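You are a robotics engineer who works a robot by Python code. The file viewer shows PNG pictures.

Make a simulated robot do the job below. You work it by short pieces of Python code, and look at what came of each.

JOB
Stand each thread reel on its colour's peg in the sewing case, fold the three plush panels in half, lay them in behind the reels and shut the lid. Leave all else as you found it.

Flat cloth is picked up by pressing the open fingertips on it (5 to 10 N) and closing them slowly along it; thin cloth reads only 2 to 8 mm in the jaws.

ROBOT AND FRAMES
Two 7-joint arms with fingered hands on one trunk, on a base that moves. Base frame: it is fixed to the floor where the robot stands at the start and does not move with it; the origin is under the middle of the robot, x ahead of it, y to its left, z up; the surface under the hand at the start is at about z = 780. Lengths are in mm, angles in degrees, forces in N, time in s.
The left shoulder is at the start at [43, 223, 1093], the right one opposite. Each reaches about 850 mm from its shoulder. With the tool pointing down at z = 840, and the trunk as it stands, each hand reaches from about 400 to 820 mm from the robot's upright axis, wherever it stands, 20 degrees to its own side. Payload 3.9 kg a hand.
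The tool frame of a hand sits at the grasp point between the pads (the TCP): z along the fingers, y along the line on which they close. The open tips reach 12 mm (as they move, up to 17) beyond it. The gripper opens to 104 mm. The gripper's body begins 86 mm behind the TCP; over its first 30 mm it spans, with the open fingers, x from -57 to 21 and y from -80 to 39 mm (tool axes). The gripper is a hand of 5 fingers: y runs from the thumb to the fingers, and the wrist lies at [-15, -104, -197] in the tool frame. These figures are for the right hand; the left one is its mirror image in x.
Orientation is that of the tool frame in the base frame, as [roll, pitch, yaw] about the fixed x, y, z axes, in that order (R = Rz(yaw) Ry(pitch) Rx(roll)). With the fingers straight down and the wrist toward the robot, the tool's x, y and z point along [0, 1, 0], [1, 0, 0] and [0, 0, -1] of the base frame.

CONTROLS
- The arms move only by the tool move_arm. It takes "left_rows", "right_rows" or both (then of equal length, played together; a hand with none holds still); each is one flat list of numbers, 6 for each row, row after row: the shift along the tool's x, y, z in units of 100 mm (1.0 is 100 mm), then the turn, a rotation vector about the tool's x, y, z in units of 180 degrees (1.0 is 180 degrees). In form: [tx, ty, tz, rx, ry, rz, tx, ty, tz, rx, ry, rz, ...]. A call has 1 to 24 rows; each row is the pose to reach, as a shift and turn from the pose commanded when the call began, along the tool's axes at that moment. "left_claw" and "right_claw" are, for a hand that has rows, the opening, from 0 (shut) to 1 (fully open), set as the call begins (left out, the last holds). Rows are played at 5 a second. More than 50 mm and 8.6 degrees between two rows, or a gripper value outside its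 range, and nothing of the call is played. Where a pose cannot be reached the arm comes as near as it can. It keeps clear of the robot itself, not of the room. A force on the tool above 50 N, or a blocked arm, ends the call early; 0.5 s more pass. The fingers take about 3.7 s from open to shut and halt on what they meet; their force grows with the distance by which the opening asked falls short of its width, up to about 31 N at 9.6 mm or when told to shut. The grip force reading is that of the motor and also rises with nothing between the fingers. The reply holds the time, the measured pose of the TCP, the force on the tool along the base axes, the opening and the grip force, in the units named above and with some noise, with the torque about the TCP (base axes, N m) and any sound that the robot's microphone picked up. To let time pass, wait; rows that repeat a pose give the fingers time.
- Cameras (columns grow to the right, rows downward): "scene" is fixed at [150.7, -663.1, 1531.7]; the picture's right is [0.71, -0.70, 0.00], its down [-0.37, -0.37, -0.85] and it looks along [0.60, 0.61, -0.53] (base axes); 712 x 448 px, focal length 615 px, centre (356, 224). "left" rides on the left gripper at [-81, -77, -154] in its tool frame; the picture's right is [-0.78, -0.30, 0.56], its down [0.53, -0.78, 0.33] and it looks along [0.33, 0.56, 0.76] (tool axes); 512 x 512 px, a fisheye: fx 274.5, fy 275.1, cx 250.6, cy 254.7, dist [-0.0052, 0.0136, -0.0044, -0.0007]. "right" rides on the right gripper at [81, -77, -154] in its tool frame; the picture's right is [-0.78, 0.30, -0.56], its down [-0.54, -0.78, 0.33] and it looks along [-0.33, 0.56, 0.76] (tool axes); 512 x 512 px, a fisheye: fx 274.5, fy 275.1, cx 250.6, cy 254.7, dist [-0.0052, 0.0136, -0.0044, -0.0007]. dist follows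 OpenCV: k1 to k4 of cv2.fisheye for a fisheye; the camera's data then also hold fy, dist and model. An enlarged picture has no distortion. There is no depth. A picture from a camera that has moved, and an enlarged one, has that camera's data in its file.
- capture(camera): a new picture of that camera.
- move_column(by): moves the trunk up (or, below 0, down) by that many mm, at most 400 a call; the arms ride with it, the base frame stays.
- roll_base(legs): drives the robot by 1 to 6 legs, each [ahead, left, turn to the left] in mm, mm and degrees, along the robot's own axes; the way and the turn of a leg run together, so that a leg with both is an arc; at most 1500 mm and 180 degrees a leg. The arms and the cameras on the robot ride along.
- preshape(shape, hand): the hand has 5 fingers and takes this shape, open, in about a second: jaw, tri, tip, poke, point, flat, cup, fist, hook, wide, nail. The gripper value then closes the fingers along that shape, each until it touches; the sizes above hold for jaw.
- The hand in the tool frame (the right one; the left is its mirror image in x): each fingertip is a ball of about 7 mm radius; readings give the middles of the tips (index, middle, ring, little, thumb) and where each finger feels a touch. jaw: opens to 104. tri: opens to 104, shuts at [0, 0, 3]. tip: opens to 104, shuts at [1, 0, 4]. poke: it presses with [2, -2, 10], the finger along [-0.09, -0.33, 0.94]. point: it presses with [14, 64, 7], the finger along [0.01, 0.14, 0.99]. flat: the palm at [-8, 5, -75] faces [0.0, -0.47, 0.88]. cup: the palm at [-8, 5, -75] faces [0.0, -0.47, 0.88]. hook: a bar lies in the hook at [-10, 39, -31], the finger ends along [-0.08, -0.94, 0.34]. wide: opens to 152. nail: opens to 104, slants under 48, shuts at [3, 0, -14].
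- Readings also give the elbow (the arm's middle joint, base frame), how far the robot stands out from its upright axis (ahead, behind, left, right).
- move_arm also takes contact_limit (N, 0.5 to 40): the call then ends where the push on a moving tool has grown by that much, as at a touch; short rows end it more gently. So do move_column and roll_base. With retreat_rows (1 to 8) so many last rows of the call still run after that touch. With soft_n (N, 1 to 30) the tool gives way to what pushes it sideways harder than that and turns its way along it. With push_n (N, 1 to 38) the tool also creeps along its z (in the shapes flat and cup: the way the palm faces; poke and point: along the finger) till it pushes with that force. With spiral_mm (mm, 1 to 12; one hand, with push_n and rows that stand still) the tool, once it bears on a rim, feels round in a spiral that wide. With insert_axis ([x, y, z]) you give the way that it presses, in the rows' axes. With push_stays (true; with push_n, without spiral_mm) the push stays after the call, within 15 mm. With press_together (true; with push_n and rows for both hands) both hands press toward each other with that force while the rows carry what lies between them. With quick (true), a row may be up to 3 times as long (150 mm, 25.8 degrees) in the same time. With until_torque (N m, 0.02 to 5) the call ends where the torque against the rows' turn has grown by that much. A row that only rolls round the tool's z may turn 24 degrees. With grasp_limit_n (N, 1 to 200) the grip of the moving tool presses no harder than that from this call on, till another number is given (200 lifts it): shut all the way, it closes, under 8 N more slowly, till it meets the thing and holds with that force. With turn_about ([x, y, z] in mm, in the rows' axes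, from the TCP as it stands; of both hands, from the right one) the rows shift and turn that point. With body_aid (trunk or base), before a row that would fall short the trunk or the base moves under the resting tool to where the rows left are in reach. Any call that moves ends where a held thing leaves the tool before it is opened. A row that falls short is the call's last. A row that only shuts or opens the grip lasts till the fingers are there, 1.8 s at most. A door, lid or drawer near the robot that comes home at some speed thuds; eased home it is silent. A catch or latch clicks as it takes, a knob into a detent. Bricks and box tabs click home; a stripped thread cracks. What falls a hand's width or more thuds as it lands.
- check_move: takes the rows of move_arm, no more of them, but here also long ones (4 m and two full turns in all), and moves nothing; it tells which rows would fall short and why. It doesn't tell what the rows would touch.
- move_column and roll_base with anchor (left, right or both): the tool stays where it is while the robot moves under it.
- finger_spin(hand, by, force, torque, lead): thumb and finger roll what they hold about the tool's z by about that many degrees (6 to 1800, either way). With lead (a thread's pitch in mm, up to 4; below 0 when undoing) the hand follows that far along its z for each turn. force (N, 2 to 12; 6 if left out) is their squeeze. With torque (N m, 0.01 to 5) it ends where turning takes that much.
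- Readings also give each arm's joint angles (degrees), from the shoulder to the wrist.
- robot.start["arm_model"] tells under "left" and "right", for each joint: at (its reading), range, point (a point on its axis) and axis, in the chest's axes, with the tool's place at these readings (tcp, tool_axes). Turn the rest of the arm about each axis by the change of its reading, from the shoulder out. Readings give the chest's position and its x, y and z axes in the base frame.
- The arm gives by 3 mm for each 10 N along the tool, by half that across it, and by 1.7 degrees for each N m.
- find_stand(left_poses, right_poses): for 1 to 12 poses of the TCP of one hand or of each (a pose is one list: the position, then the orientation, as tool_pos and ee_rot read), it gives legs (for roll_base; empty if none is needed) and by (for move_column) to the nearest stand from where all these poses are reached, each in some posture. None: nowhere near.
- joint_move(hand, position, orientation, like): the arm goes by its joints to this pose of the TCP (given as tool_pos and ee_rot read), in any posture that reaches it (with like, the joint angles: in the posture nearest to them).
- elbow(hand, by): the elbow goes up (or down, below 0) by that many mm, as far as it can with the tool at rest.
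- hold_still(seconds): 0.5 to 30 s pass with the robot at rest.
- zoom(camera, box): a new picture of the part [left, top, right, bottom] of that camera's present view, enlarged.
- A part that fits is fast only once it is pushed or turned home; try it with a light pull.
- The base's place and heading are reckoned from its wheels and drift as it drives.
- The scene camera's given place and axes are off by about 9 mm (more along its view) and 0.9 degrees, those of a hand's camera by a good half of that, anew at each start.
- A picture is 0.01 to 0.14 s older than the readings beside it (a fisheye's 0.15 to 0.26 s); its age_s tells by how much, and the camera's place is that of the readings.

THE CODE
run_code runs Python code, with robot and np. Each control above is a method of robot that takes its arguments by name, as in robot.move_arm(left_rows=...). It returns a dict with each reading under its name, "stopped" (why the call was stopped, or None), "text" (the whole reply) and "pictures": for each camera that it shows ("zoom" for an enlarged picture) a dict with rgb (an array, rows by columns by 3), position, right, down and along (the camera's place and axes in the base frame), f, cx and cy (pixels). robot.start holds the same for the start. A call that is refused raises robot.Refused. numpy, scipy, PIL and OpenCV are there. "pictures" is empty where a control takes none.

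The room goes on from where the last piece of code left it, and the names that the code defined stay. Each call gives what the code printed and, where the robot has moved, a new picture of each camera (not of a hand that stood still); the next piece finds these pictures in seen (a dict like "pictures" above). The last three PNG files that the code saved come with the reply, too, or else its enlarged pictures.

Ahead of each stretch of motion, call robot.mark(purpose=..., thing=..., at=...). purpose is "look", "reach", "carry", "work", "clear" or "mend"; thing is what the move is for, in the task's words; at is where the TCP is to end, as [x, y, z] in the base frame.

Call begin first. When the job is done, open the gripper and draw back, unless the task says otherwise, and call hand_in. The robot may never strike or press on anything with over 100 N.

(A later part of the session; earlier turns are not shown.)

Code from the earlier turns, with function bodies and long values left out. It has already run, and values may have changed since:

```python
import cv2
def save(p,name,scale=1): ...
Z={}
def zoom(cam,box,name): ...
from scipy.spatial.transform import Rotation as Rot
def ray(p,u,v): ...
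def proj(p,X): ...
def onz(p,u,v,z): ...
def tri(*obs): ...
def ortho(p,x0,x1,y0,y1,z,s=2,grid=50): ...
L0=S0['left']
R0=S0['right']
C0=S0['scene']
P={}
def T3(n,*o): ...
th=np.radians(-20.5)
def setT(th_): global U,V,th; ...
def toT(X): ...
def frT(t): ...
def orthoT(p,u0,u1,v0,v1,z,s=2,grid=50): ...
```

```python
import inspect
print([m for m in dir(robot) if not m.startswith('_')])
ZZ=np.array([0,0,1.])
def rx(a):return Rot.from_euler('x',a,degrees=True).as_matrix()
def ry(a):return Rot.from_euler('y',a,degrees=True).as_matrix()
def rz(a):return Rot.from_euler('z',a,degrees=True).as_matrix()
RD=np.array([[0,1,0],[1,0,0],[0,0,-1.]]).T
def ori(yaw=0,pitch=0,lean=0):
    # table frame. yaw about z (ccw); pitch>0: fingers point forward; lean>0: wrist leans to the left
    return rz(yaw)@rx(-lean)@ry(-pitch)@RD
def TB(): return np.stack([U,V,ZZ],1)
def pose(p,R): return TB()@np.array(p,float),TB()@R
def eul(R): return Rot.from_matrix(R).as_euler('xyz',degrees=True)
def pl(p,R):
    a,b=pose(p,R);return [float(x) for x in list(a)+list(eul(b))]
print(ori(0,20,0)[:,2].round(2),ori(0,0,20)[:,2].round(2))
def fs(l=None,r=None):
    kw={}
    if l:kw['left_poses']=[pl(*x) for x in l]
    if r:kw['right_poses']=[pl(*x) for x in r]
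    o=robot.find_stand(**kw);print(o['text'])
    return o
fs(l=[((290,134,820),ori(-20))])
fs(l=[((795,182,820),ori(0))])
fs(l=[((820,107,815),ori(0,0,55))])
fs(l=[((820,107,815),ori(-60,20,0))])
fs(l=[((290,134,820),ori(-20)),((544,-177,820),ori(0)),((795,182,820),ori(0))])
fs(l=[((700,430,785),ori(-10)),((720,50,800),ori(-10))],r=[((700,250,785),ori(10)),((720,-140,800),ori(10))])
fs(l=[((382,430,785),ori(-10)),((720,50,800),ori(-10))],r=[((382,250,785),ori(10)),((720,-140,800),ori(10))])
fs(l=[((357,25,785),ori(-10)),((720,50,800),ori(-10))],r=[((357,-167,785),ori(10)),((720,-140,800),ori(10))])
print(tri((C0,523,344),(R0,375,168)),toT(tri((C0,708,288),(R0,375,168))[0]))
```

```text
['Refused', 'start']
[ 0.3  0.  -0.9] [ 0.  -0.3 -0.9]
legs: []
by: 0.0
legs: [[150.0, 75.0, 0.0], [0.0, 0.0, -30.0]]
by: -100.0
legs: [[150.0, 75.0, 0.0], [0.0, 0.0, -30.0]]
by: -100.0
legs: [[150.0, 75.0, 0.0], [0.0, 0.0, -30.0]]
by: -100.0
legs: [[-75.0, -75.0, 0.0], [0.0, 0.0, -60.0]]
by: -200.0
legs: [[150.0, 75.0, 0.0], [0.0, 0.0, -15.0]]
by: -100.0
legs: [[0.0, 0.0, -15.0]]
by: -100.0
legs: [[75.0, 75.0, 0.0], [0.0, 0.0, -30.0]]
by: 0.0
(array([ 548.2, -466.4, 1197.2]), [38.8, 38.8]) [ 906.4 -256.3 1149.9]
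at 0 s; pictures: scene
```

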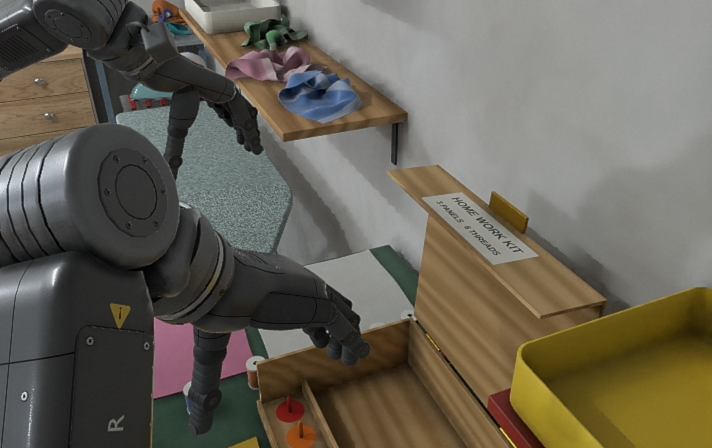

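```python
from scipy.optimize import least_squares
AM=robot.start['arm_model']
def fk(h,q):
    m=AM[h];R=np.eye(3);t=np.zeros(3);pts=[]
    for i in range(7):
        a=np.array(m['axis'][i]);a=a/np.linalg.norm(a);p=np.array(m['point'][i])
        pts.append(R@p+t)
        Ri=Rot.from_rotvec(a*np.radians(q[i]-m['at'][i])).as_matrix()
        t=R@(p-Ri@p)+t;R=R@Ri
    return R@np.array(m['tcp'])+t,R@np.array(m['tool_axes']).T,np.array(pts)
def chest(r): return np.array(r['chest position']),np.array(r['chest axes']).T
cp,cR=chest(robot.start)
for h in ['left','right']:
    p,R,pts=fk(h,AM[h]['at']);print(cp+cR@p,(cR@R).round(2),cp+cR@pts[3])
def chestT(u,v,hd,z=1096.5,bow=6.65,fw=2.4):
    R=rz(hd)@ry(bow);return np.array([u,v,z])+rz(hd)@np.array([fw,0,0]),R
def ik(h,p,R,ch,q0=None,w=0.02):
    cp,cR=ch;pc=cR.T@(np.array(p,float)-cp);Rc=cR.T@R
    rg=np.array(AM[h]['range']);
    if q0 is None:q0=np.array(AM[h]['at'])
    q0=np.clip(q0,rg[:,0]+1.1,rg[:,1]-1.1)
    def f(q):
        a,b,_=fk(h,q);return np.r_[a-pc,Rot.from_matrix(b@Rc.T).as_rotvec()*300,w*(q-q0)]
    s=least_squares(f,q0,bounds=(rg[:,0]+1,rg[:,1]-1))
    a,b,pts=fk(h,s.x)
    return s.x,np.linalg.norm(s.fun[:6]),cp+pts@cR.T
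ch=chestT(2.5,-1.7,0)
for n,p,R in [('black',(290,134,820),ori(-30)),('black',(290,134,820),ori(-60)),('blue',(417,163,820),ori(-20)),('orange',(518,177,820),ori(0)),('bpeg',(544,-177,820),ori(0)),('bpeg',(544,-177,820),ori(-20)),('blpeg',(544,-72,820),ori(0)),('green',(733,173,820),ori(0,15))]:
    for q0 in [None,np.array([60,60,-60,100,60,-60,30.])]:
        q,e,pts=ik('left',p,R,ch,q0);print(n,q,round(e,1),'elbow',pts[3])
print('tray corner',toT(onz(C0,523,344,1150)))
def rowsfor(h,r0,wps):
    p0,R0_=r0;out=[]
    for p,R in wps:
        out+=list(R0_.T@(p-p0)/100)+list(Rot.from_matrix(R0_.T@R).as_rotvec()/np.pi)
    return [float(x) for x in out]
def cur(r,h): return np.array(r[h+'_tool_pos'],float),Rot.from_euler('xyz',r[h+'_ee_rot'],degrees=True).as_matrix()
for wp in [[((330,134,950),ori(-20)),((290,134,820),ori(-20))],[((330,134,950),ori(-20)),((290,134,820),ori(-20)),((400,0,950),ori(-20)),((544,-177,880),ori(-10)),((544,-177,820),ori(-10))]]:
    print(robot.check_move(left_rows=rowsfor('left',cur(robot.start,'left'),[pose(*x) for x in wp]))['text'])
```

```text
[ 499.5  -56.7 1214.1] [[-0.  1. -0.]
 [ 1.  0. -0.]
 [-0. -0. -1.]] [ 301.2  222.2 1295.1]
[ 345.6 -363.9 1186.3] [[ 0.  1. -0.]
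 [ 1. -0. -0.]
 [-0. -0. -1.]] [  91.5 -537.4 1173.4]
black [ 67.7  58.9 -81.2 143.   43.  -70.2  55.8] 50.8 elbow [ 208.3  493.7 1004.1]
black [ 29.   44.  -37.4 143.   40.  -90.2  33.3] 50.8 elbow [151.6 441.9 871.8]
black [  94.8   67.2 -109.1  143.    59.7  -43.4   24. ] 15.6 elbow [ 187.7  518.4 1080.2]
black [ 47.5  64.7 -56.9 143.   62.7 -61.3  11.7] 15.6 elbow [153.4 512.5 981.3]
blue [  96.6   58.5 -107.   132.7   43.2  -59.8   68.7] 0.0 elbow [ 231.1  493.1 1085.6]
blue [ 57.   56.4 -61.8 132.7  42.3 -75.3  50.7] 0.0 elbow [200.9 486.4 973.7]
orange [  97.3   47.8 -105.   113.7   47.   -65.3   79.2] 0.0 elbow [ 278.1  453.4 1089. ]
orange [ 63.1  45.1 -62.3 113.7  37.6 -82.5  59.7] 0.0 elbow [252.  443.  964.6]
bpeg [  97.3  -15.1 -106.7   63.2   59.9  -70.7   88.8] 0.0 elbow [ 355.   119.7 1090.4]
bpeg [ 76.4 -14.6 -76.5  63.2  28.5 -86.1  72.8] 0.0 elbow [338.3 122.2 988.8]
bpeg [  96.2   -8.6 -104.3   68.8   59.2  -59.8   70.6] 0.0 elbow [ 364.7  155.4 1085. ]
bpeg [ 75.7  -8.7 -75.4  68.8  34.4 -75.8  54.5] 0.0 elbow [345.4 154.8 982.6]
blpeg [  97.7    4.2 -105.    85.3   53.9  -72.7   91.6] 0.0 elbow [ 371.9  228.5 1092.9]
blpeg [ 72.5   3.8 -73.1  85.3  28.6 -90.8  71. ] 0.0 elbow [345.6 226.  963.3]
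green [  91.3   27.5 -101.7   66.4   42.7  -41.7   66.9] 0.0 elbow [ 341.7  357.5 1060. ]
green [ 71.7  25.2 -63.8  66.4  28.9 -53.   45.8] 0.0 elbow [323.2 346.9 971.8]
tray corner [ 678.5 -252.2 1150. ]
every row is in reach
left fingertips at the last pose, as now bent (base frame): [[358.0, -17.0, 818.0], [370.0, -5.0, 817.0], [382.0, 7.0, 821.0], [389.0, 21.0, 840.0], [273.0, 63.0, 819.0]]
left hand would fall short: row 4, 5 (row 4: joint 2 at its end (1 is at the shoulder); short by 63.0 mm and 3.0 degrees; no clear posture reaches the last pose from here; it does with the base 0.0 mm ahead and -100.0 to the left; it does with the tool turned by [-29.0, -8.0, 0.0] degrees about the base axes; with body_aid the robot looks for a place from which the rows are in reach)
left fingertips at the last pose, as now bent (base frame): [[494.0, -390.0, 818.0], [503.0, -376.0, 817.0], [513.0, -362.0, 821.0], [518.0, -347.0, 840.0], [396.0, -325.0, 819.0]]
at 0 s; pictures: scene
```

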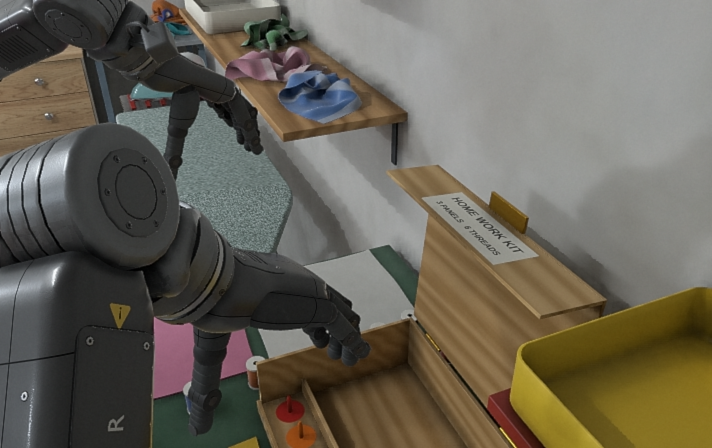

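```python
print(robot.mark(purpose='reach',thing='black thread reel',at=[float(x) for x in frT([290,134,820])]))
LAST=robot.preshape(shape='tri',hand='left')
print(LAST['text'])
```

```text
{'pictures': {}}
clock: 0.9
left_tool_pos: [500.1, -59.1, 1212.9]
left_ee_rot: [-179.9, -0.1, 90.1]
left_force: [0.1, 0.2, 0.1]
left_ft_torque: [-0.02, 0.01, -0.02]
left_width: 102.1
left_finger_force: 0.1
left_shape: tri
left_fingertips: [[-7.2, 58.2, 2.8], [9.3, 59.0, 4.4], [24.2, -7.5, -49.5], [36.1, -8.6, -54.8], [-0.3, -59.1, 2.5]]
left_joint angles: [134.3, 3.3, -82.8, 68.4, 88.0, -97.1, 65.2]
left_elbow: [301.0, 222.0, 1295.0]
right_tool_pos: [346.0, -366.2, 1184.3]
right_ee_rot: [-179.8, -0.1, 89.9]
right_force: [-0.2, 0.0, -0.1]
right_ft_torque: [0.0, -0.03, 0.0]
right_width: 103.7
right_finger_force: 0.0
right_shape: jaw
right_fingertips: [[6.1, 58.4, 3.2], [-11.5, 58.3, 3.7], [-28.0, 59.8, -0.5], [-43.2, 57.7, -18.7], [-0.4, -59.2, 1.5]]
right_joint angles: [156.7, 76.8, -95.0, 112.3, 101.8, -104.3, 36.7]
right_elbow: [91.0, -538.0, 1173.0]
trunk travel left (down, up): [-213.0, 179.0]
robot x, y, heading: [1.8, -2.5, -0.1]
stands out: [580.0, 410.0, 290.0, 610.0]
chest position: [4.2, -2.3, 1096.5]
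chest axes: [[0.9933, 0.0002, -0.1156], [0.0, 1.0, 0.0021], [0.1156, -0.0021, 0.9933]]
at 1 s; pictures: scene
```

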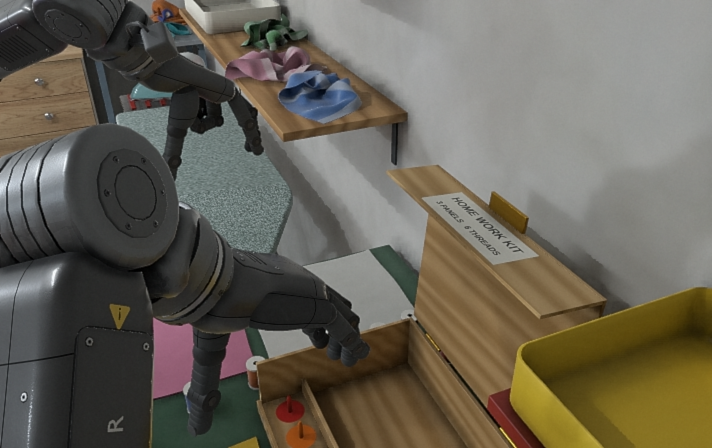

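```python
from scipy.interpolate import PchipInterpolator
from scipy.spatial.transform import Slerp
BOFF=np.zeros(3)   # table-frame origin in the odometry frame
def toT(X):X=np.array(X,float)-BOFF;return X@TB()
def frT(t):return np.array(t,float)@TB().T+BOFF
def pose(p,R): return frT(p),TB()@R
def curT(h,r=None):
    p,R=cur(r or LAST,h);return toT(p),TB().T@R
def ypl(R):
    M=R@RD.T;a=Rot.from_matrix(M).as_euler('ZXY',degrees=True);return np.array([a[0],-a[2],-a[1]])
def dense(h,wps,n=400):
    p0,R0_=curT(h)
    ps=[p0]+[np.array(w[0],float) for w in wps];Rs=[R0_]+[w[1] for w in wps]
    d=[0]
    for i in range(1,len(ps)):
        d.append(d[-1]+max(np.linalg.norm(ps[i]-ps[i-1]),5.5*np.degrees(Rot.from_matrix(Rs[i-1].T@Rs[i]).magnitude()),1e-3))
    return np.array(d),np.array(ps),Rs
def plan(paths,step=38,n=None,ease=True):
    D={h:dense(h,w) for h,w in paths.items()}
    hs=list(D)
    if len(hs)==2 and len(D[hs[0]][0])==len(D[hs[1]][0]):
        dd=np.r_[0,np.cumsum(np.maximum(np.diff(D[hs[0]][0]),np.diff(D[hs[1]][0])))]
        D={h:(dd,D[h][1],D[h][2]) for h in hs}
    L=max(D[h][0][-1] for h in D)
    N=n or max(1,int(np.ceil(L/step))+(1 if ease and L>step else 0))
    while True:
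        w=np.ones(N)
        if ease and N>=3:w[0]=0.6;w[-1]=0.45
        s=np.cumsum(w)/w.sum();out={};ok=True
        for h,(d,ps,Rs) in D.items():
            t=np.clip(s*d[-1],0,d[-1]);pp=PchipInterpolator(d,ps)(t);RR=Slerp(d,Rot.from_matrix(np.array(Rs)))(t).as_matrix()
            out[h]=list(zip(pp,RR))
            a=np.r_[[ps[0]],pp];b=Rot.from_matrix(np.r_[[Rs[0]],RR])
            if np.linalg.norm(np.diff(a,axis=0),axis=1).max()>48.5 or np.degrees((b[:-1].inv()*b[1:]).magnitude()).max()>8.3:ok=False
        if ok:return out
        N+=1
def rep(r=None,hs=('left','right')):
    r=r or LAST
    print('t',r['clock'],'stopped:',r['stopped'],'base',r['robot x, y, heading'],'chest',r['chest position'])
    for h in hs:
        p,R=curT(h,r);print(' ',h,p,ypl(R),'w',r[h+'_width'],'grip',r[h+'_finger_force'],'F(T)',np.array(r[h+'_force'])@TB(),'q',r[h+'_joint angles'],'elb',toT(r[h+'_elbow']))
    ex=[l for l in r['text'].split('\n') if not any(l.startswith(k) for k in ['left_','right_','clock','trunk travel','robot x','stands out','chest'])]
    if ex:print('  ',ex)
def go(left=None,right=None,step=38,n=None,ease=True,check=False,hold=0,lc=None,rc=None,**kw):
    global LAST
    paths={h:w for h,w in (('left',left),('right',right)) if w is not None}
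    pl_=plan(paths,step,n,ease)
    for h in pl_:pl_[h]+= [pl_[h][-1]]*hold
    N=len(list(pl_.values())[0])
    if check:
        idx=np.unique(np.linspace(0,N-1,min(N,24)).round().astype(int))
        a={h+'_rows':rowsfor(h,curT(h),[pl_[h][i] for i in idx]) for h in pl_}
        print(N,'rows;',robot.check_move(**a)['text']);return
    k=int(np.ceil(N/24));sz=int(np.ceil(N/k))
    ref={h:curT(h) for h in pl_}
    for i in range(0,N,sz):
        a={h+'_rows':rowsfor(h,ref[h],pl_[h][i:i+sz]) for h in pl_}
        if lc is not None:a['left_claw']=lc
        if rc is not None:a['right_claw']=rc
        LAST=robot.move_arm(**a,**kw)
        ref={h:pl_[h][min(i+sz,N)-1] for h in pl_}
        if LAST['stopped']:break
    rep(hs=list(pl_));return LAST
def rel(left=None,right=None,n=1,hold=0,lc=None,rc=None,**kw):
    # straight shift (table axes) from the commanded pose
    global LAST
    a={};hs=[]
    for h,d in (('left',left),('right',right)):
        if d is None:continue
        hs.append(h);R=curT(h)[1];t=R.T@np.array(d,float)/100;rows=[]
        for i in list(range(1,n+1))+[n]*hold:rows+=[float(x) for x in t*i/n]+[0.,0.,0.]
        a[h+'_rows']=rows
    if lc is not None:a['left_claw']=lc
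    if rc is not None:a['right_claw']=rc
    LAST=robot.move_arm(**a,**kw);rep(hs=hs);return LAST
def mark(purpose,thing,at):robot.mark(purpose=purpose,thing=thing,at=[float(round(x,1)) for x in frT(at)])

# ---- vision
CAL={'left':np.zeros(6),'right':np.zeros(6)}
def fixp(p,h,cal=None):
    c=CAL[h] if cal is None else cal
    A=np.stack([p['right'],p['down'],p['along']],1);u_,_,v_=np.linalg.svd(A);A=u_@v_
    q=dict(p);q['position']=toT(p['position']+A@c[:3]);A=TB().T@A@Rot.from_rotvec(np.radians(c[3:])).as_matrix()
    q['right'],q['down'],q['along']=A.T;return q
def snap(h):return robot.capture(camera=h)['pictures'][h]
def look(h,X,half=42,base=None):
    b=base or snap(h);uv=proj(fixp(b,h),X)[0]
    c=np.clip(uv,half,512-half)
    return robot.zoom(camera=h,box=[int(c[0]-half),int(c[1]-half),int(c[0]+half),int(c[1]+half)])['pictures']['zoom']
from scipy.ndimage import map_coordinates,gaussian_filter
def fitcirc(q,c,r,rw=4,mode='white',col=None,dbg=None):
    # q: corrected picture (table frame); circle on the plane z=c[2]
    c=np.array(c,float);img=q['rgb'].astype(float)
    if mode=='white':g=img.min(2)
    elif mode=='dark':g=-img.mean(2)
    else:
        n_=img/(img.sum(2,keepdims=True)+15);g=-np.linalg.norm(n_-col,axis=2)*400
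    g=gaussian_filter(g,0.8)
    ang=np.linspace(0,2*np.pi,120,endpoint=False);dirs=np.stack([np.cos(ang),np.sin(ang),0*ang],1)
    # coarse search
    best=None;cand=[(a,b) for a in np.arange(-14,14.1,1) for b in np.arange(-14,14.1,1)]
    def samp(X):
        uv=proj(q,X.reshape(-1,3));return map_coordinates(g,[uv[:,1],uv[:,0]],order=1,mode='nearest').reshape(X.shape[:-1])
    C=c+np.array([[a,b,0] for a,b in cand]);dl=min(2.5,r*0.35)
    sc=np.clip(samp(C[:,None]+dirs[None,::3]*(r-dl))-samp(C[:,None]+dirs[None,::3]*(r+dl)),-40,40).mean(1)
    c=C[sc.argmax()].copy()
    for it in range(3):
        rr=np.arange(-rw,rw,0.1)*(1 if it==0 else 0.5)+r
        pr=samp(c+dirs[:,None]*rr[None,:,None]);gr=-np.gradient(gaussian_filter(pr,(0,2)),axis=1)
        i=gr.argmax(1);st=gr.max(1);pts=c[:2]+dirs[:,:2]*rr[i][:,None];ok=st>0.25*np.percentile(st,70)
        s=least_squares(lambda x:np.linalg.norm(pts[ok]-x[:2],axis=1)-x[2],[c[0],c[1],r],loss='cauchy',f_scale=0.15)
        c[:2]=s.x[:2];r=s.x[2]
    inl=(np.abs(s.fun)<0.35).sum()/120
    if dbg is not None:
        im=ortho(q,c[0]-30,c[0]+30,c[1]-30,c[1]+30,c[2],4,0).copy();cv2.circle(im,(120*16,120*16),int(r*4*16),(255,0,255),1,cv2.LINE_AA,4);dbg.append(im[:240,:240])
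    return c,r,inl
def sheet(ims,name,w=6):
    if not ims:return
    ims=list(ims);w=min(w,len(ims))
    while len(ims)%w:ims.append(ims[0]*0)
    save(np.vstack([np.hstack(ims[i:i+w]) for i in range(0,len(ims),w)]),name)
F={'Rblack':[290,134,826],'Rblue':[417,163,826],'Rorange':[518,177,826],'Rgreen':[733,173,826],'Rpurple':[795,182,826]}
for i,n_ in enumerate(['red','orange','green','blue','purple','black']):F['P'+n_]=[545,87-53*i,788]
F={k:np.array(v,float) for k,v in F.items()}
OBS=[];SEG=0
def observe(h,names,name='obs.png',keep=True):
    b=snap(h);dbg=[];out={}
    for n_ in names:
        X=F[n_];qb=fixp(b,h);uv=proj(qb,X)[0]
        if np.hypot(*(uv-[250,255]))>285 or uv.min()<8 or uv.max()>504:print(n_,'out');continue
        dist=np.linalg.norm(X-qb['position']);half=int(np.clip(275*42/dist,30,70))
        z=look(h,X,half,b);q=fixp(z,h)
        if n_[0]=='P':
            a=np.linspace(0,6.28,30);uv=proj(q,X+np.stack([np.cos(a),np.sin(a),0*a],1)*11).round().astype(int).clip(0,511)
            px=q['rgb'][uv[:,1],uv[:,0]].astype(float);col=np.median(px/(px.sum(1,keepdims=True)+15),0)
            c,r,inl=fitcirc(q,X,22,mode='col',col=col,dbg=dbg)
        else:c,r,inl=fitcirc(q,X,16.5,dbg=dbg)
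        print(n_,c,'r',round(r,2),'inl',round(inl,2));out[n_]=c
        if inl>0.5 and keep:
            d=c-q['position'];A=np.stack([q['right'],q['down'],q['along']],1);dc=A.T@d
            OBS.append(dict(h=h,n=n_,seg=SEG,t=LAST['clock'],p={k:z[k] for k in ['position','right','down','along']},d=dc/np.linalg.norm(dc),rr=r/np.linalg.norm(d)))
    sheet(dbg,name);return out
observe('left',list(F),'oL.png');observe('right',list(F),'oR.png')
mark('reach','black thread reel',[290,134,820])
W=[((330,140,1040),ori(-10)),((290,134,900),ori(-25))]
go(left=W,check=True)
go(left=W,lc=0.58)
observe('left',list(F),'oL2.png')
```

```text
Rblack [287.2 136.7 826. ] r 15.97 inl 1.0
Rblue [415.5 164.5 826. ] r 15.93 inl 0.98
Rorange [516.5 178.5 826. ] r 15.92 inl 0.88
Rgreen [730.9 175.3 826. ] r 15.93 inl 0.74
Rpurple [795.4 184.9 826. ] r 16.14 inl 0.52
Pred [544.   86.1 788. ] r 22.29 inl 1.0
Porange [543.9  33.2 788. ] r 22.38 inl 1.0
Pgreen [543.8 -19.5 788. ] r 22.22 inl 1.0
Pblue [543.9 -72.3 788. ] r 22.26 inl 1.0
Ppurple [ 543.8 -125.   788. ] r 22.28 inl 1.0
Pblack [ 543.7 -177.7  788. ] r 21.85 inl 1.0
Rblack out
Rblue [418.5 161.8 826. ] r 15.99 inl 0.87
Rorange [520.2 176.3 826. ] r 16.02 inl 0.82
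Rgreen [737.  174.1 826. ] r 16.31 inl 0.48
Rpurple [803.1 183.5 826. ] r 16.07 inl 0.75
Pred [550.2  87.7 788. ] r 22.45 inl 1.0
Porange [550.1  34.4 788. ] r 22.56 inl 1.0
Pgreen [549.9 -18.6 788. ] r 22.36 inl 1.0
Pblue [549.8 -71.8 788. ] r 22.45 inl 1.0
Ppurple [ 549.7 -125.   788. ] r 22.49 inl 1.0
Pblack [ 549.4 -178.2  788. ] r 22.14 inl 1.0
12 rows; every row is in reach
left fingertips at the last pose, as now bent (base frame): [[353.0, -23.0, 898.0], [366.0, -12.0, 897.0], [330.0, 48.0, 951.0], [338.0, 56.0, 957.0], [277.0, 66.0, 898.0]]
t 4.5 stopped: None base [1.8, -2.5, -0.1] chest [3.6, -1.3, 1097.1]
  left [290.  134.5 901. ] [-24.8  -0.2  -0.2] w 60.2 grip 0.1 F(T) [0.1 0.1 0.1] q [101.3, 37.5, -93.0, 142.6, 58.6, -69.9, 66.6] elb [ 151.6  491.2 1114. ]
   ["left joints allow a turn about the tool's z of: [230.0, -100.0]"]
Rblack [288.6 137.3 826. ] r 15.84 inl 0.75
Rblue [414.3 163.7 826. ] r 17.16 inl 0.49
Rorange [504.8 178.3 826. ] r 18.45 inl 0.16
Rgreen [726.9 175.4 826. ] r 15.72 inl 0.68
Rpurple [790.4 184.8 826. ] r 15.71 inl 0.75
Pred [557.7  85.3 788. ] r 22.63 inl 0.95
Porange [557.5  31.6 788. ] r 22.7 inl 0.94
Pgreen [557.2 -22.  788. ] r 22.52 inl 0.95
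Pblue [557.2 -75.6 788. ] r 22.54 inl 0.94
Ppurple [ 556.9 -129.1  788. ] r 22.57 inl 0.95
Pblack [ 556.6 -182.4  788. ] r 21.96 inl 0.78
at 4 s; pictures: scene, left, oL.png, oR.png, oL2.png
```

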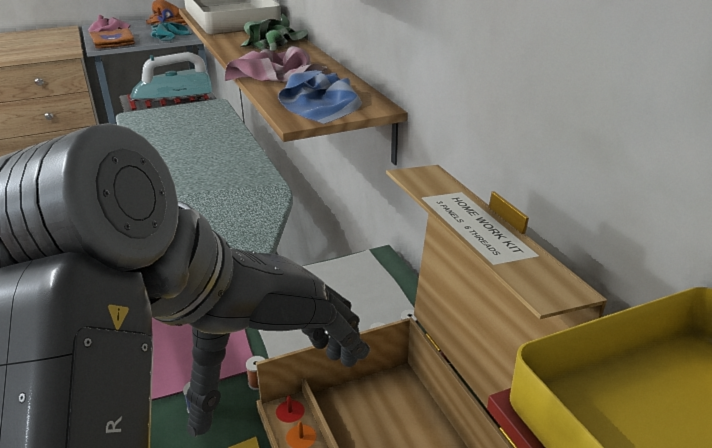

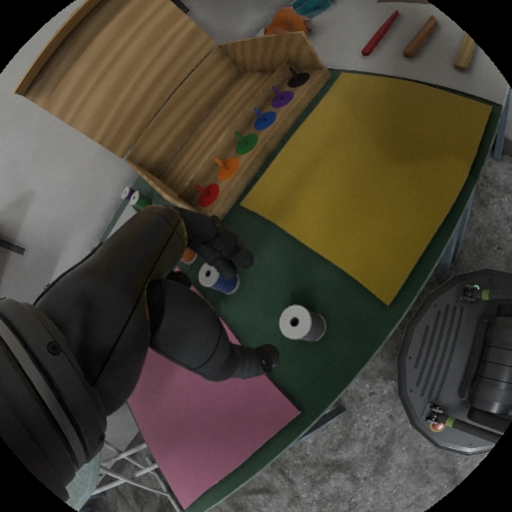

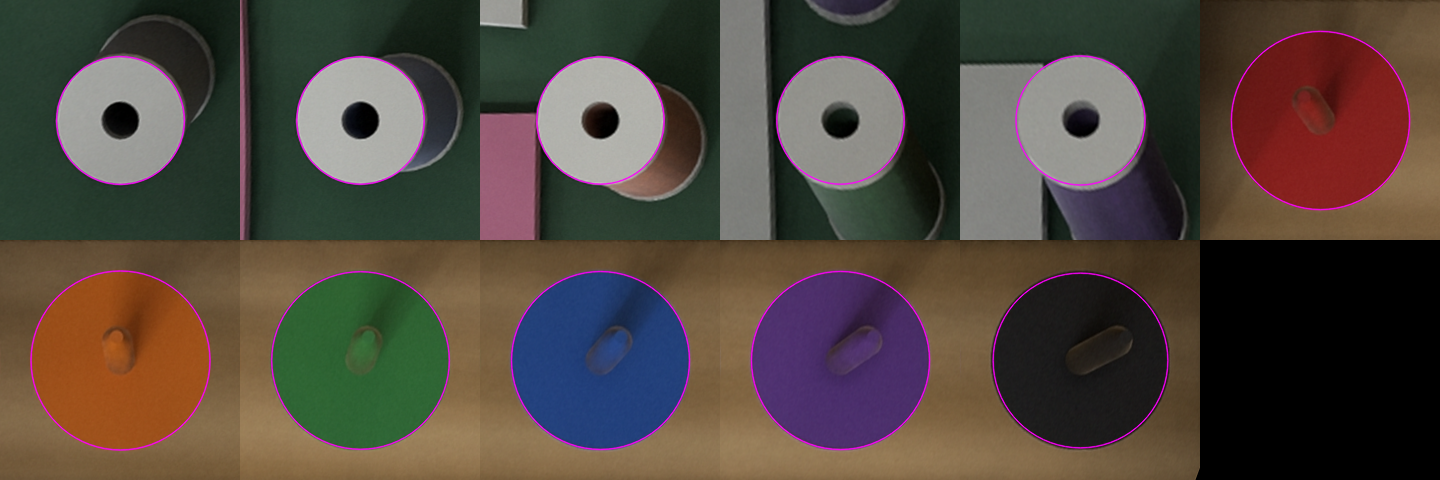

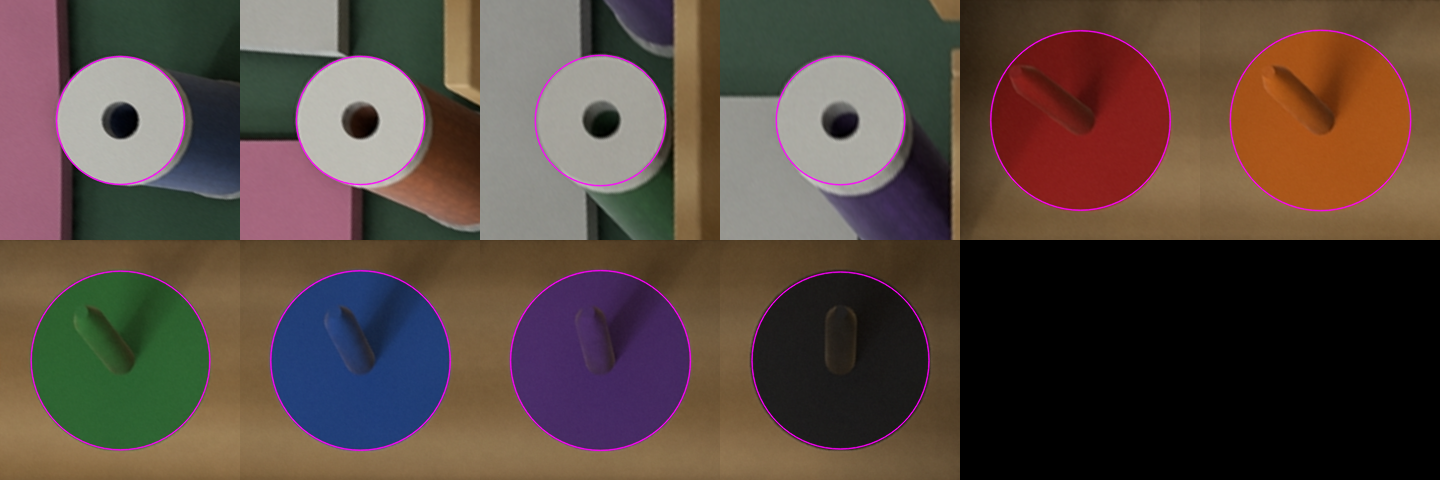

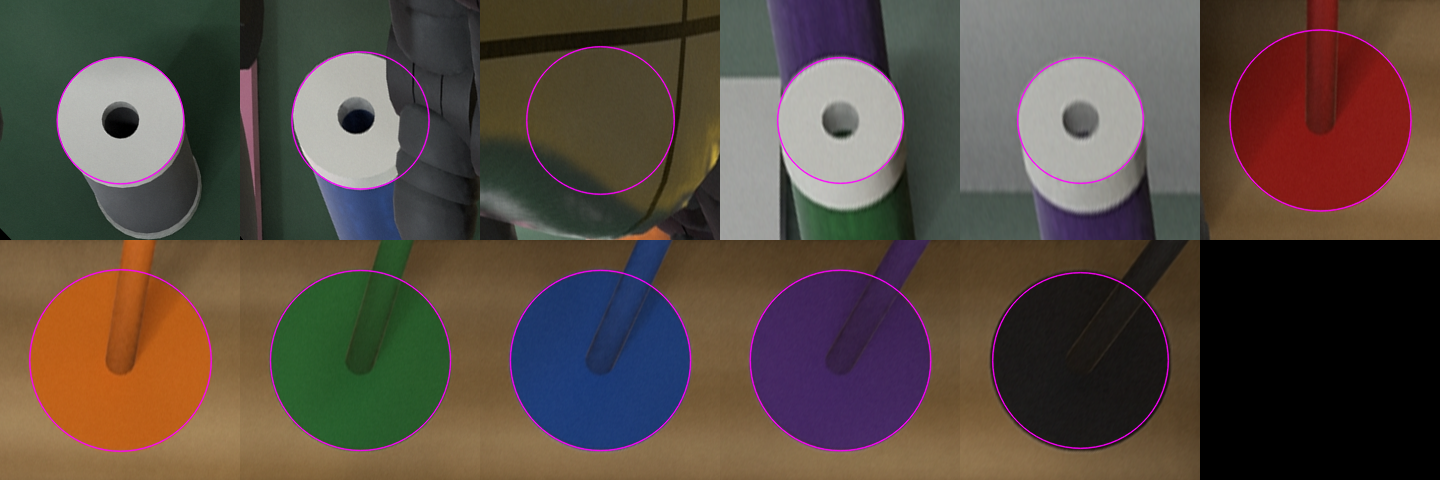

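```python
SEGT={0:np.zeros(3)}
def ba(verbose=True,seg_sig=(8,8,1.0)):
    global CAL
    names=sorted({o['n'] for o in OBS});pics=sorted({(o['h'],o['t']) for o in OBS});segs=sorted({o['seg'] for o in OBS}-{0})
    nn=len(names);npc=len(pics)
    x0=np.r_[CAL['left'],CAL['right'],[F['Pred'][2],ZR,22.3,16.0],np.concatenate([F[n][:2] for n in names]),np.zeros(6*npc),np.zeros(3*len(segs))]
    io=16+2*nn;iseg=io+6*npc
    pre=[]
    for o in OBS:
        A=np.stack([o['p']['right'],o['p']['down'],o['p']['along']],1);u_,_,v_=np.linalg.svd(A);A=u_@v_
        pre.append((TB0.T@A,TB0.T@o['p']['position'],names.index(o['n']),pics.index((o['h'],o['t'])),0 if o['h']=='left' else 6))
    def res(x):
        out=[];RC={k:Rot.from_rotvec(np.radians(x[k+3:k+6])).as_matrix() for k in (0,6)}
        RP=Rot.from_rotvec(np.radians(x[io:iseg].reshape(-1,6)[:,3:])).as_matrix()
        for o,(A,pos,i,j,k) in zip(OBS,pre):
            n=o['n'];z=x[12] if n[0]=='P' else (x[13] if n[0]=='R' else x[13]+x[12]-ZT0)
            X=np.r_[x[16+2*i:18+2*i],z]
            if o['seg']:
                s=x[iseg+3*segs.index(o['seg']):][:3];c0=np.array([545,-45,0.]);X=rz(s[2])@(X-c0)+c0+np.r_[s[:2],0]
            c=pos+A@x[k:k+3]+x[io+6*j:io+6*j+3];B=RP[j]@A@RC[k]
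            d=B.T@(X-c);L=np.linalg.norm(d)
            out+=list((d/L-o['d'])*L/0.3)
            out.append(0 if n=='Pblack' else (o['rr']*L-(x[14] if n[0]=='P' else x[15]))/0.12)
        pr=[x[0:3]/3.5,x[3:6]/0.4,x[6:9]/3.5,x[9:12]/0.4,(x[io:iseg].reshape(-1,6)/[0.6,0.6,0.6,0.08,0.08,0.08]).ravel(),(x[iseg:].reshape(-1,3)/[15,15,1.5]).ravel()]
        return np.r_[out,np.concatenate(pr)]
    s=least_squares(res,x0,loss='soft_l1',f_scale=2.0);x=s.x
    CAL={'left':x[:6].copy(),'right':x[6:12].copy()}
    globals()['ZR']=x[13]
    for i,n in enumerate(names):F[n]=np.r_[x[16+2*i:18+2*i],x[12] if n[0]=='P' else (x[13] if n[0]=='R' else x[13]+x[12]-ZT0)]
    for i,g in enumerate(segs):SEGT[g]=x[iseg+3*i:iseg+3*i+3].copy()
    cov=np.sqrt(np.diag(np.linalg.inv(s.jac.T@s.jac)))
    if verbose:
        with np.printoptions(precision=2):
            print('cal',CAL,'sd',cov[:12]);print('zP,zR,rP,rR',x[12:16],cov[12:16]);print('rms',np.sqrt((s.fun[:4*len(OBS)]**2).mean()),SEGT)
            print({n:F[n] for n in names})
TB0=TB().copy();ZR=826.;ZT0=780.
ba()
```

```text
cal {'left': array([ 1.28, -0.68, -2.21,  0.24, -0.01,  0.03]), 'right': array([-0.  , -1.07,  2.01, -0.19, -0.28,  0.01])} sd [2.06 1.88 2.36 0.16 0.15 0.19 2.57 2.36 2.63 0.2  0.21 0.22]
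zP,zR,rP,rR [798.99 824.61  21.9   16.02] [3.22 3.29 0.08 0.07]
rms 0.2775171786378825 {0: array([0., 0., 0.])}
{'Pblack': array([ 543.26, -176.94,  798.99]), 'Pblue': array([543.72, -73.21, 798.99]), 'Pgreen': array([543.84, -21.3 , 798.99]), 'Porange': array([544.03,  30.56, 798.99]), 'Ppurple': array([ 543.51, -125.11,  798.99]), 'Pred': array([544.24,  82.52, 798.99]), 'Rblack': array([288.62, 135.57, 824.61]), 'Rblue': array([417.46, 163.09, 824.61]), 'Rgreen': array([734.89, 173.43, 824.61]), 'Rorange': array([518.98, 176.98, 824.61]), 'Rpurple': array([800.03, 182.9 , 824.61])}
at 4 s; pictures: none, as the robot has not moved
```

```python
Rg=ori(-25)
def tcp_for(c,R,off=(1.0,0.7,0)):return np.array(c,float)-R@np.array(off,float)
g=tcp_for([*F['Rblack'][:2],815],Rg)
go(left=[(g,Rg)],lc=0.47,step=30)
observe('left',['Rblack','Rblue','Pred','Porange','Pgreen','Pblue','Ppurple','Pblack'],'oL.png')
print(LAST['left_fingertips'])
```

```text
t 5.7 stopped: None base [1.8, -2.5, -0.1] chest [3.9, -1.3, 1096.2]
  left [288.  134.1 815.1] [-25.3   0.4   0.2] w 48.1 grip 0.1 F(T) [-0.1  0.2  0.1] q [88.7, 37.7, -102.8, 140.7, 37.8, -66.4, 68.2] elb [ 148.4  491.1 1050. ]
   ["left joints allow a turn about the tool's z of: [240.0, -90.0]"]
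Rblack [286.4 134.5 824.6] r 16.59 inl 0.62
Rblue [420.1 149.1 824.6] r 19.32 inl 0.2
Pred [541.   82.2 799. ] r 21.77 inl 0.95
Porange [540.8  30.8 799. ] r 21.86 inl 0.95
Pgreen [540.7 -20.7 799. ] r 21.69 inl 0.95
Pblue [540.8 -72.3 799. ] r 21.75 inl 0.95
Ppurple [ 540.7 -123.8  799. ] r 21.78 inl 0.94
Pblack [ 540.5 -175.3  799. ] r 21.13 inl 0.76
[[-7.7, 31.2, 4.3], [8.5, 31.0, 4.0], [24.4, -6.8, -55.4], [36.1, -7.8, -61.7], [-0.4, -32.7, 3.1]]
at 6 s; pictures: scene, left, oL.png
```

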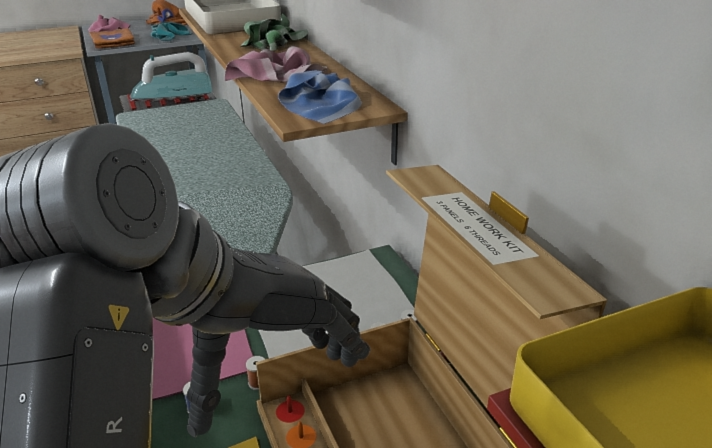

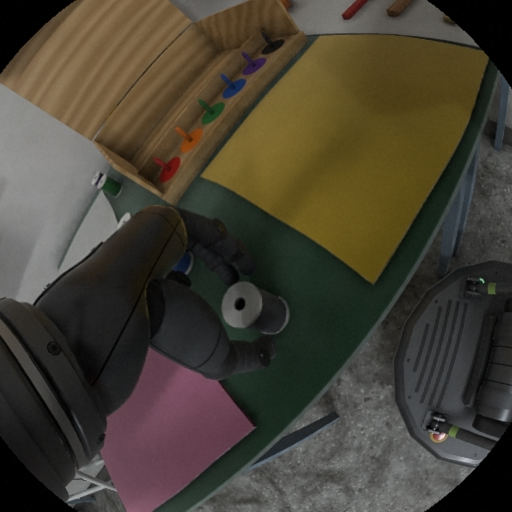

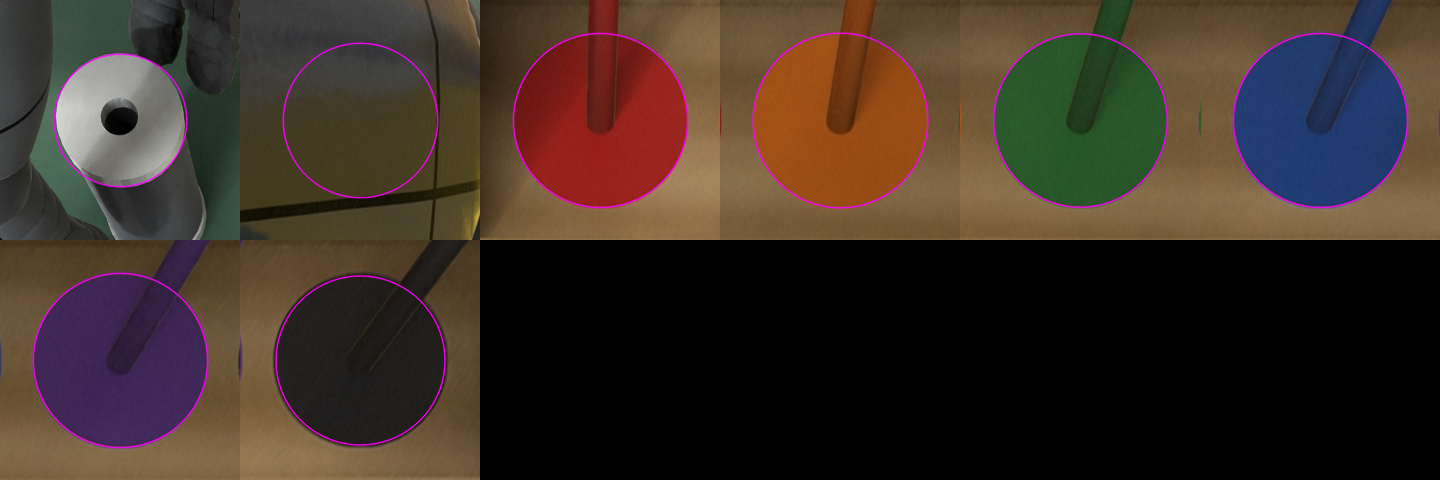

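```python
def fitreel(q,c,dbg=None,search=14):
    c=np.array(c,float);g=gaussian_filter(q['rgb'].astype(float).min(2),0.8)
    ang=np.linspace(0,2*np.pi,120,endpoint=False);dirs=np.stack([np.cos(ang),np.sin(ang),0*ang],1)
    def samp(X):
        uv=proj(q,X.reshape(-1,3));return map_coordinates(g,[uv[:,1],uv[:,0]],order=1,mode='nearest').reshape(X.shape[:-1])
    away=(c-q['position'])*[1,1,0];sl=np.linalg.norm(away)/abs(q['position'][2]-c[2]);away/=np.linalg.norm(away)
    far=dirs@away>(-0.1 if sl>0.15 else -2);near=dirs@away<(0.3 if sl>0.15 else 2)
    C=c+np.array([[a,b,0] for a in np.arange(-search,search+.1,0.7) for b in np.arange(-search,search+.1,0.7)])
    sc=np.clip(samp(C[:,None]+dirs[None,far][:,::2]*14.5)-samp(C[:,None]+dirs[None,far][:,::2]*17.5),-40,40).mean(1)+np.clip(samp(C[:,None]+dirs[None,near][:,::2]*5.8)-samp(C[:,None]+dirs[None,near][:,::2]*3.6),-40,40).mean(1)
    c=C[sc.argmax()].copy();r=16.;rh=4.65
    for it in range(3):
        E=[]
        for sel,r_,sg in ((far,r,-1),(near,rh,1)):
            rr=np.arange(-1.8,1.8,0.05)+r_;pr=samp(c+dirs[sel][:,None]*rr[None,:,None]);gr=sg*np.gradient(gaussian_filter(pr,(0,3)),axis=1)
            st=gr.max(1);pts=c[:2]+dirs[sel][:,:2]*rr[gr.argmax(1)][:,None];E.append(pts[st>0.25*np.percentile(st,70)])
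        s=least_squares(lambda x:np.r_[np.linalg.norm(E[0]-x[:2],axis=1)-x[2],np.linalg.norm(E[1]-x[:2],axis=1)-x[3],(x[3]-x[2]*4.65/16)*2],[c[0],c[1],r,rh],loss='cauchy',f_scale=0.12)
        c[:2]=s.x[:2];r,rh=s.x[2:]
    inl=(np.abs(s.fun)<0.3).sum()/(far.sum()+near.sum())
    if dbg is not None:
        im=ortho(q,c[0]-30,c[0]+30,c[1]-30,c[1]+30,c[2],4,0).copy()
        for r_ in (r,rh):cv2.circle(im,(120*16,120*16),int(r_*4*16),(255,0,255),1,cv2.LINE_AA,4)
        dbg.append(im[:240,:240])
    return c,r,inl
_fc=fitcirc
def fitcirc(q,c,r,rw=4,mode='white',col=None,dbg=None):
    if mode=='white':return fitreel(q,c,dbg)
    return _fc(q,c,r,rw,mode,col,dbg)
OBS[:]=[o for o in OBS if not (o['n']=='Rblack' and o['t']>1)]
observe('left',['Rblack'],'oL.png')
ba()
rel(left=[0,0,0],n=3,lc=0.0,grasp_limit_n=8)
print(LAST['left_fingertips'])
o=observe('left',['Rblack'],'oL2.png',keep=False)
p,R=curT('left');print('in hand',R.T@(o['Rblack']-p))
```

```text
Rblack [287.4 134.8 824.6] r 15.8 inl 1.01
cal {'left': array([ 1.93, -0.86, -2.44,  0.23,  0.01,  0.02]), 'right': array([ 0.44, -0.4 ,  1.83, -0.22, -0.24, -0.03])} sd [2.01 1.84 2.32 0.15 0.13 0.19 2.55 2.28 2.62 0.2  0.21 0.22]
zP,zR,rP,rR [797.34 822.93  21.98  16.06] [3.   3.02 0.07 0.06]
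rms 0.27938651649728846 {0: array([0., 0., 0.])}
{'Pblack': array([ 543.7 , -178.41,  797.34]), 'Pblue': array([544.11, -74.36, 797.34]), 'Pgreen': array([544.21, -22.29, 797.34]), 'Porange': array([544.36,  29.72, 797.34]), 'Ppurple': array([ 543.93, -126.41,  797.34]), 'Pred': array([544.57,  81.82, 797.34]), 'Rblack': array([288.28, 134.87, 822.93]), 'Rblue': array([417.42, 162.58, 822.93]), 'Rgreen': array([735.74, 173.05, 822.93]), 'Rorange': array([519.21, 176.53, 822.93]), 'Rpurple': array([801.04, 182.53, 822.93])}
t 8.0 stopped: None base [1.8, -2.5, -0.1] chest [3.9, -1.3, 1096.2]
  left [287.9 134.1 815.3] [-25.3   0.4   0.2] w 24.0 grip 7.4 F(T) [-0.2  0.2  0.4] q [88.7, 37.7, -102.7, 140.7, 37.8, -66.4, 68.2] elb [ 148.4  491.1 1050. ]
   ["left joints allow a turn about the tool's z of: [240.0, -90.0]"]
[[-9.2, 17.3, 4.4], [7.7, 18.4, 3.7], [23.9, -7.5, -64.3], [36.4, -6.9, -69.8], [-1.3, -21.2, 2.9]]
Rblack [287.1 135.2 822.9] r 15.99 inl 1.01
in hand [ 0.6 -1.1 -7.6]
at 8 s; pictures: scene, left, oL.png, oL2.png
```

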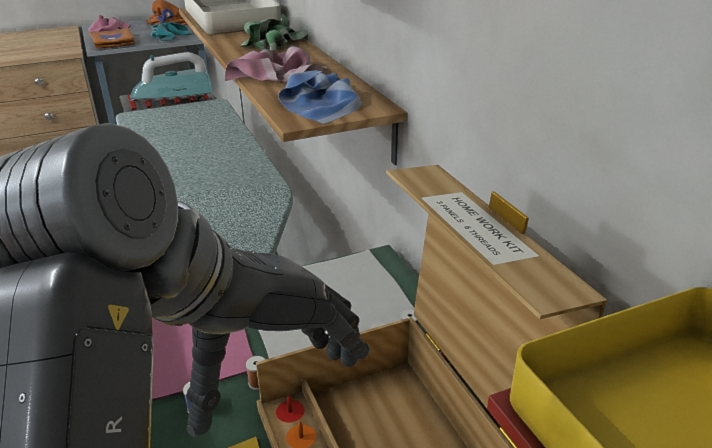

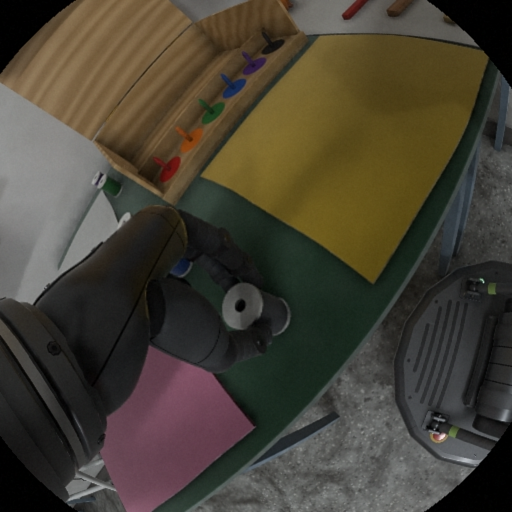

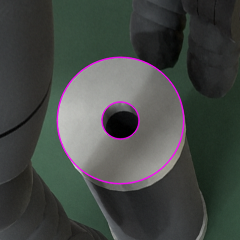

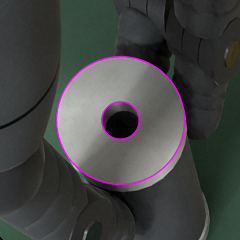

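```python
INH=R.T@(o['Rblack']-p); AX=R.T@np.array([0,0,-1.])
mark('carry','black thread reel',[544,-178,833])
go(left=[((292,133,865),ori(-22)),((430,70,925),ori(5))])
observe('left',['Pred','Porange','Pgreen','Pblue','Ppurple','Pblack','Rorange','Rgreen','Rpurple'],'oL.png')
LAST=robot.roll_base(legs=[[0,0,-20.4]]);rep()
SEG=1
observe('left',['Pred','Porange','Pgreen','Pblue','Ppurple','Pblack','Rorange','Rgreen','Rpurple'],'oL2.png')
observe('right',['Pred','Porange','Pgreen','Pblue','Ppurple','Pblack','Rorange','Rgreen','Rpurple'],'oR.png')
```

```text
t 10.0 stopped: None base [1.8, -2.5, -0.1] chest [4.1, -2.2, 1097.2]
  left [429.8  70.6 924.5] [ 5.  -0.5 -0. ] w 23.8 grip 7.8 F(T) [ 0.2 -0.2 -0.4] q [101.9, 10.1, -89.4, 110.7, 59.0, -86.6, 86.4] elb [ 252.4  373.  1124. ]
   ["left joints allow a turn about the tool's z of: [210.0, -110.0]"]
Pred [544.4  82.1 797.3] r 22.08 inl 0.95
Porange [544.2  30.  797.3] r 22.14 inl 0.96
Pgreen [544.  -22.2 797.3] r 22.04 inl 0.97
Pblue [543.8 -74.3 797.3] r 22.07 inl 0.97
Ppurple [ 543.6 -126.5  797.3] r 22.11 inl 0.95
Pblack [ 543.4 -178.6  797.3] r 21.76 inl 0.95
Rorange [519.  177.1 822.9] r 16.08 inl 0.72
Rgreen [736.9 174.  822.9] r 16.16 inl 0.73
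Rpurple [803.1 183.6 822.9] r 16.13 inl 1.01
t 11.6 stopped: None base [1.5, 0.2, -20.2] chest [3.3, -3.4, 1097.2]
  left [428.1 -83.8 923.9] [-15.5  -0.4   0.1] w 24.3 grip 8.6 F(T) [ 0.1 -0.1 -0.4] q [101.9, 10.1, -89.5, 110.7, 58.8, -86.5, 86.4] elb [ 366.9  260.9 1124. ]
  right [ 347.6 -365.4 1184.8] [-0.  -0.2 -0.1] w 103.7 grip 0.1 F(T) [ 0.1 -0.3 -0.3] q [156.6, 76.8, -95.0, 112.2, 101.7, -104.1, 36.7] elb [  92.2 -537.8 1174. ]
Pred [538.8  90.9 797.3] r 21.23 inl 0.21
Porange [540.7  49.4 797.3] r 43.39 inl 0.2
Pgreen [536.6 -23.3 797.3] r 23.93 inl 0.12
Pblue [558.9 -56.9 797.3] r 22.67 inl 0.24
Ppurple [ 543.3 -124.4  797.3] r 22.0 inl 0.94
Pblack [ 543.3 -176.4  797.3] r 21.75 inl 0.95
Rorange [517.4 178.2 822.9] r 16.01 inl 0.72
Rgreen [743.3 159.7 822.9] r 16.34 inl 0.43
Rpurple [786.7 181.8 822.9] r 15.88 inl 0.4
Pred [555.1  73.7 797.3] r 22.62 inl 0.22
Porange [562.7  39.6 797.3] r 24.42 inl 0.21
Pgreen [527.2 -22.5 797.3] r 22.25 inl 0.12
Pblue [543.6 -72.3 797.3] r 21.88 inl 0.98
Ppurple [ 543.7 -124.4  797.3] r 21.96 inl 1.0
Pblack [ 543.7 -176.3  797.3] r 21.53 inl 0.88
Rorange out
Rgreen [733.2 175.1 822.9] r 15.77 inl 0.87
Rpurple [798.5 184.9 822.9] r 15.9 inl 0.96
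at 12 s; pictures: scene, right, left, oL.png, oL2.png, oR.png
```

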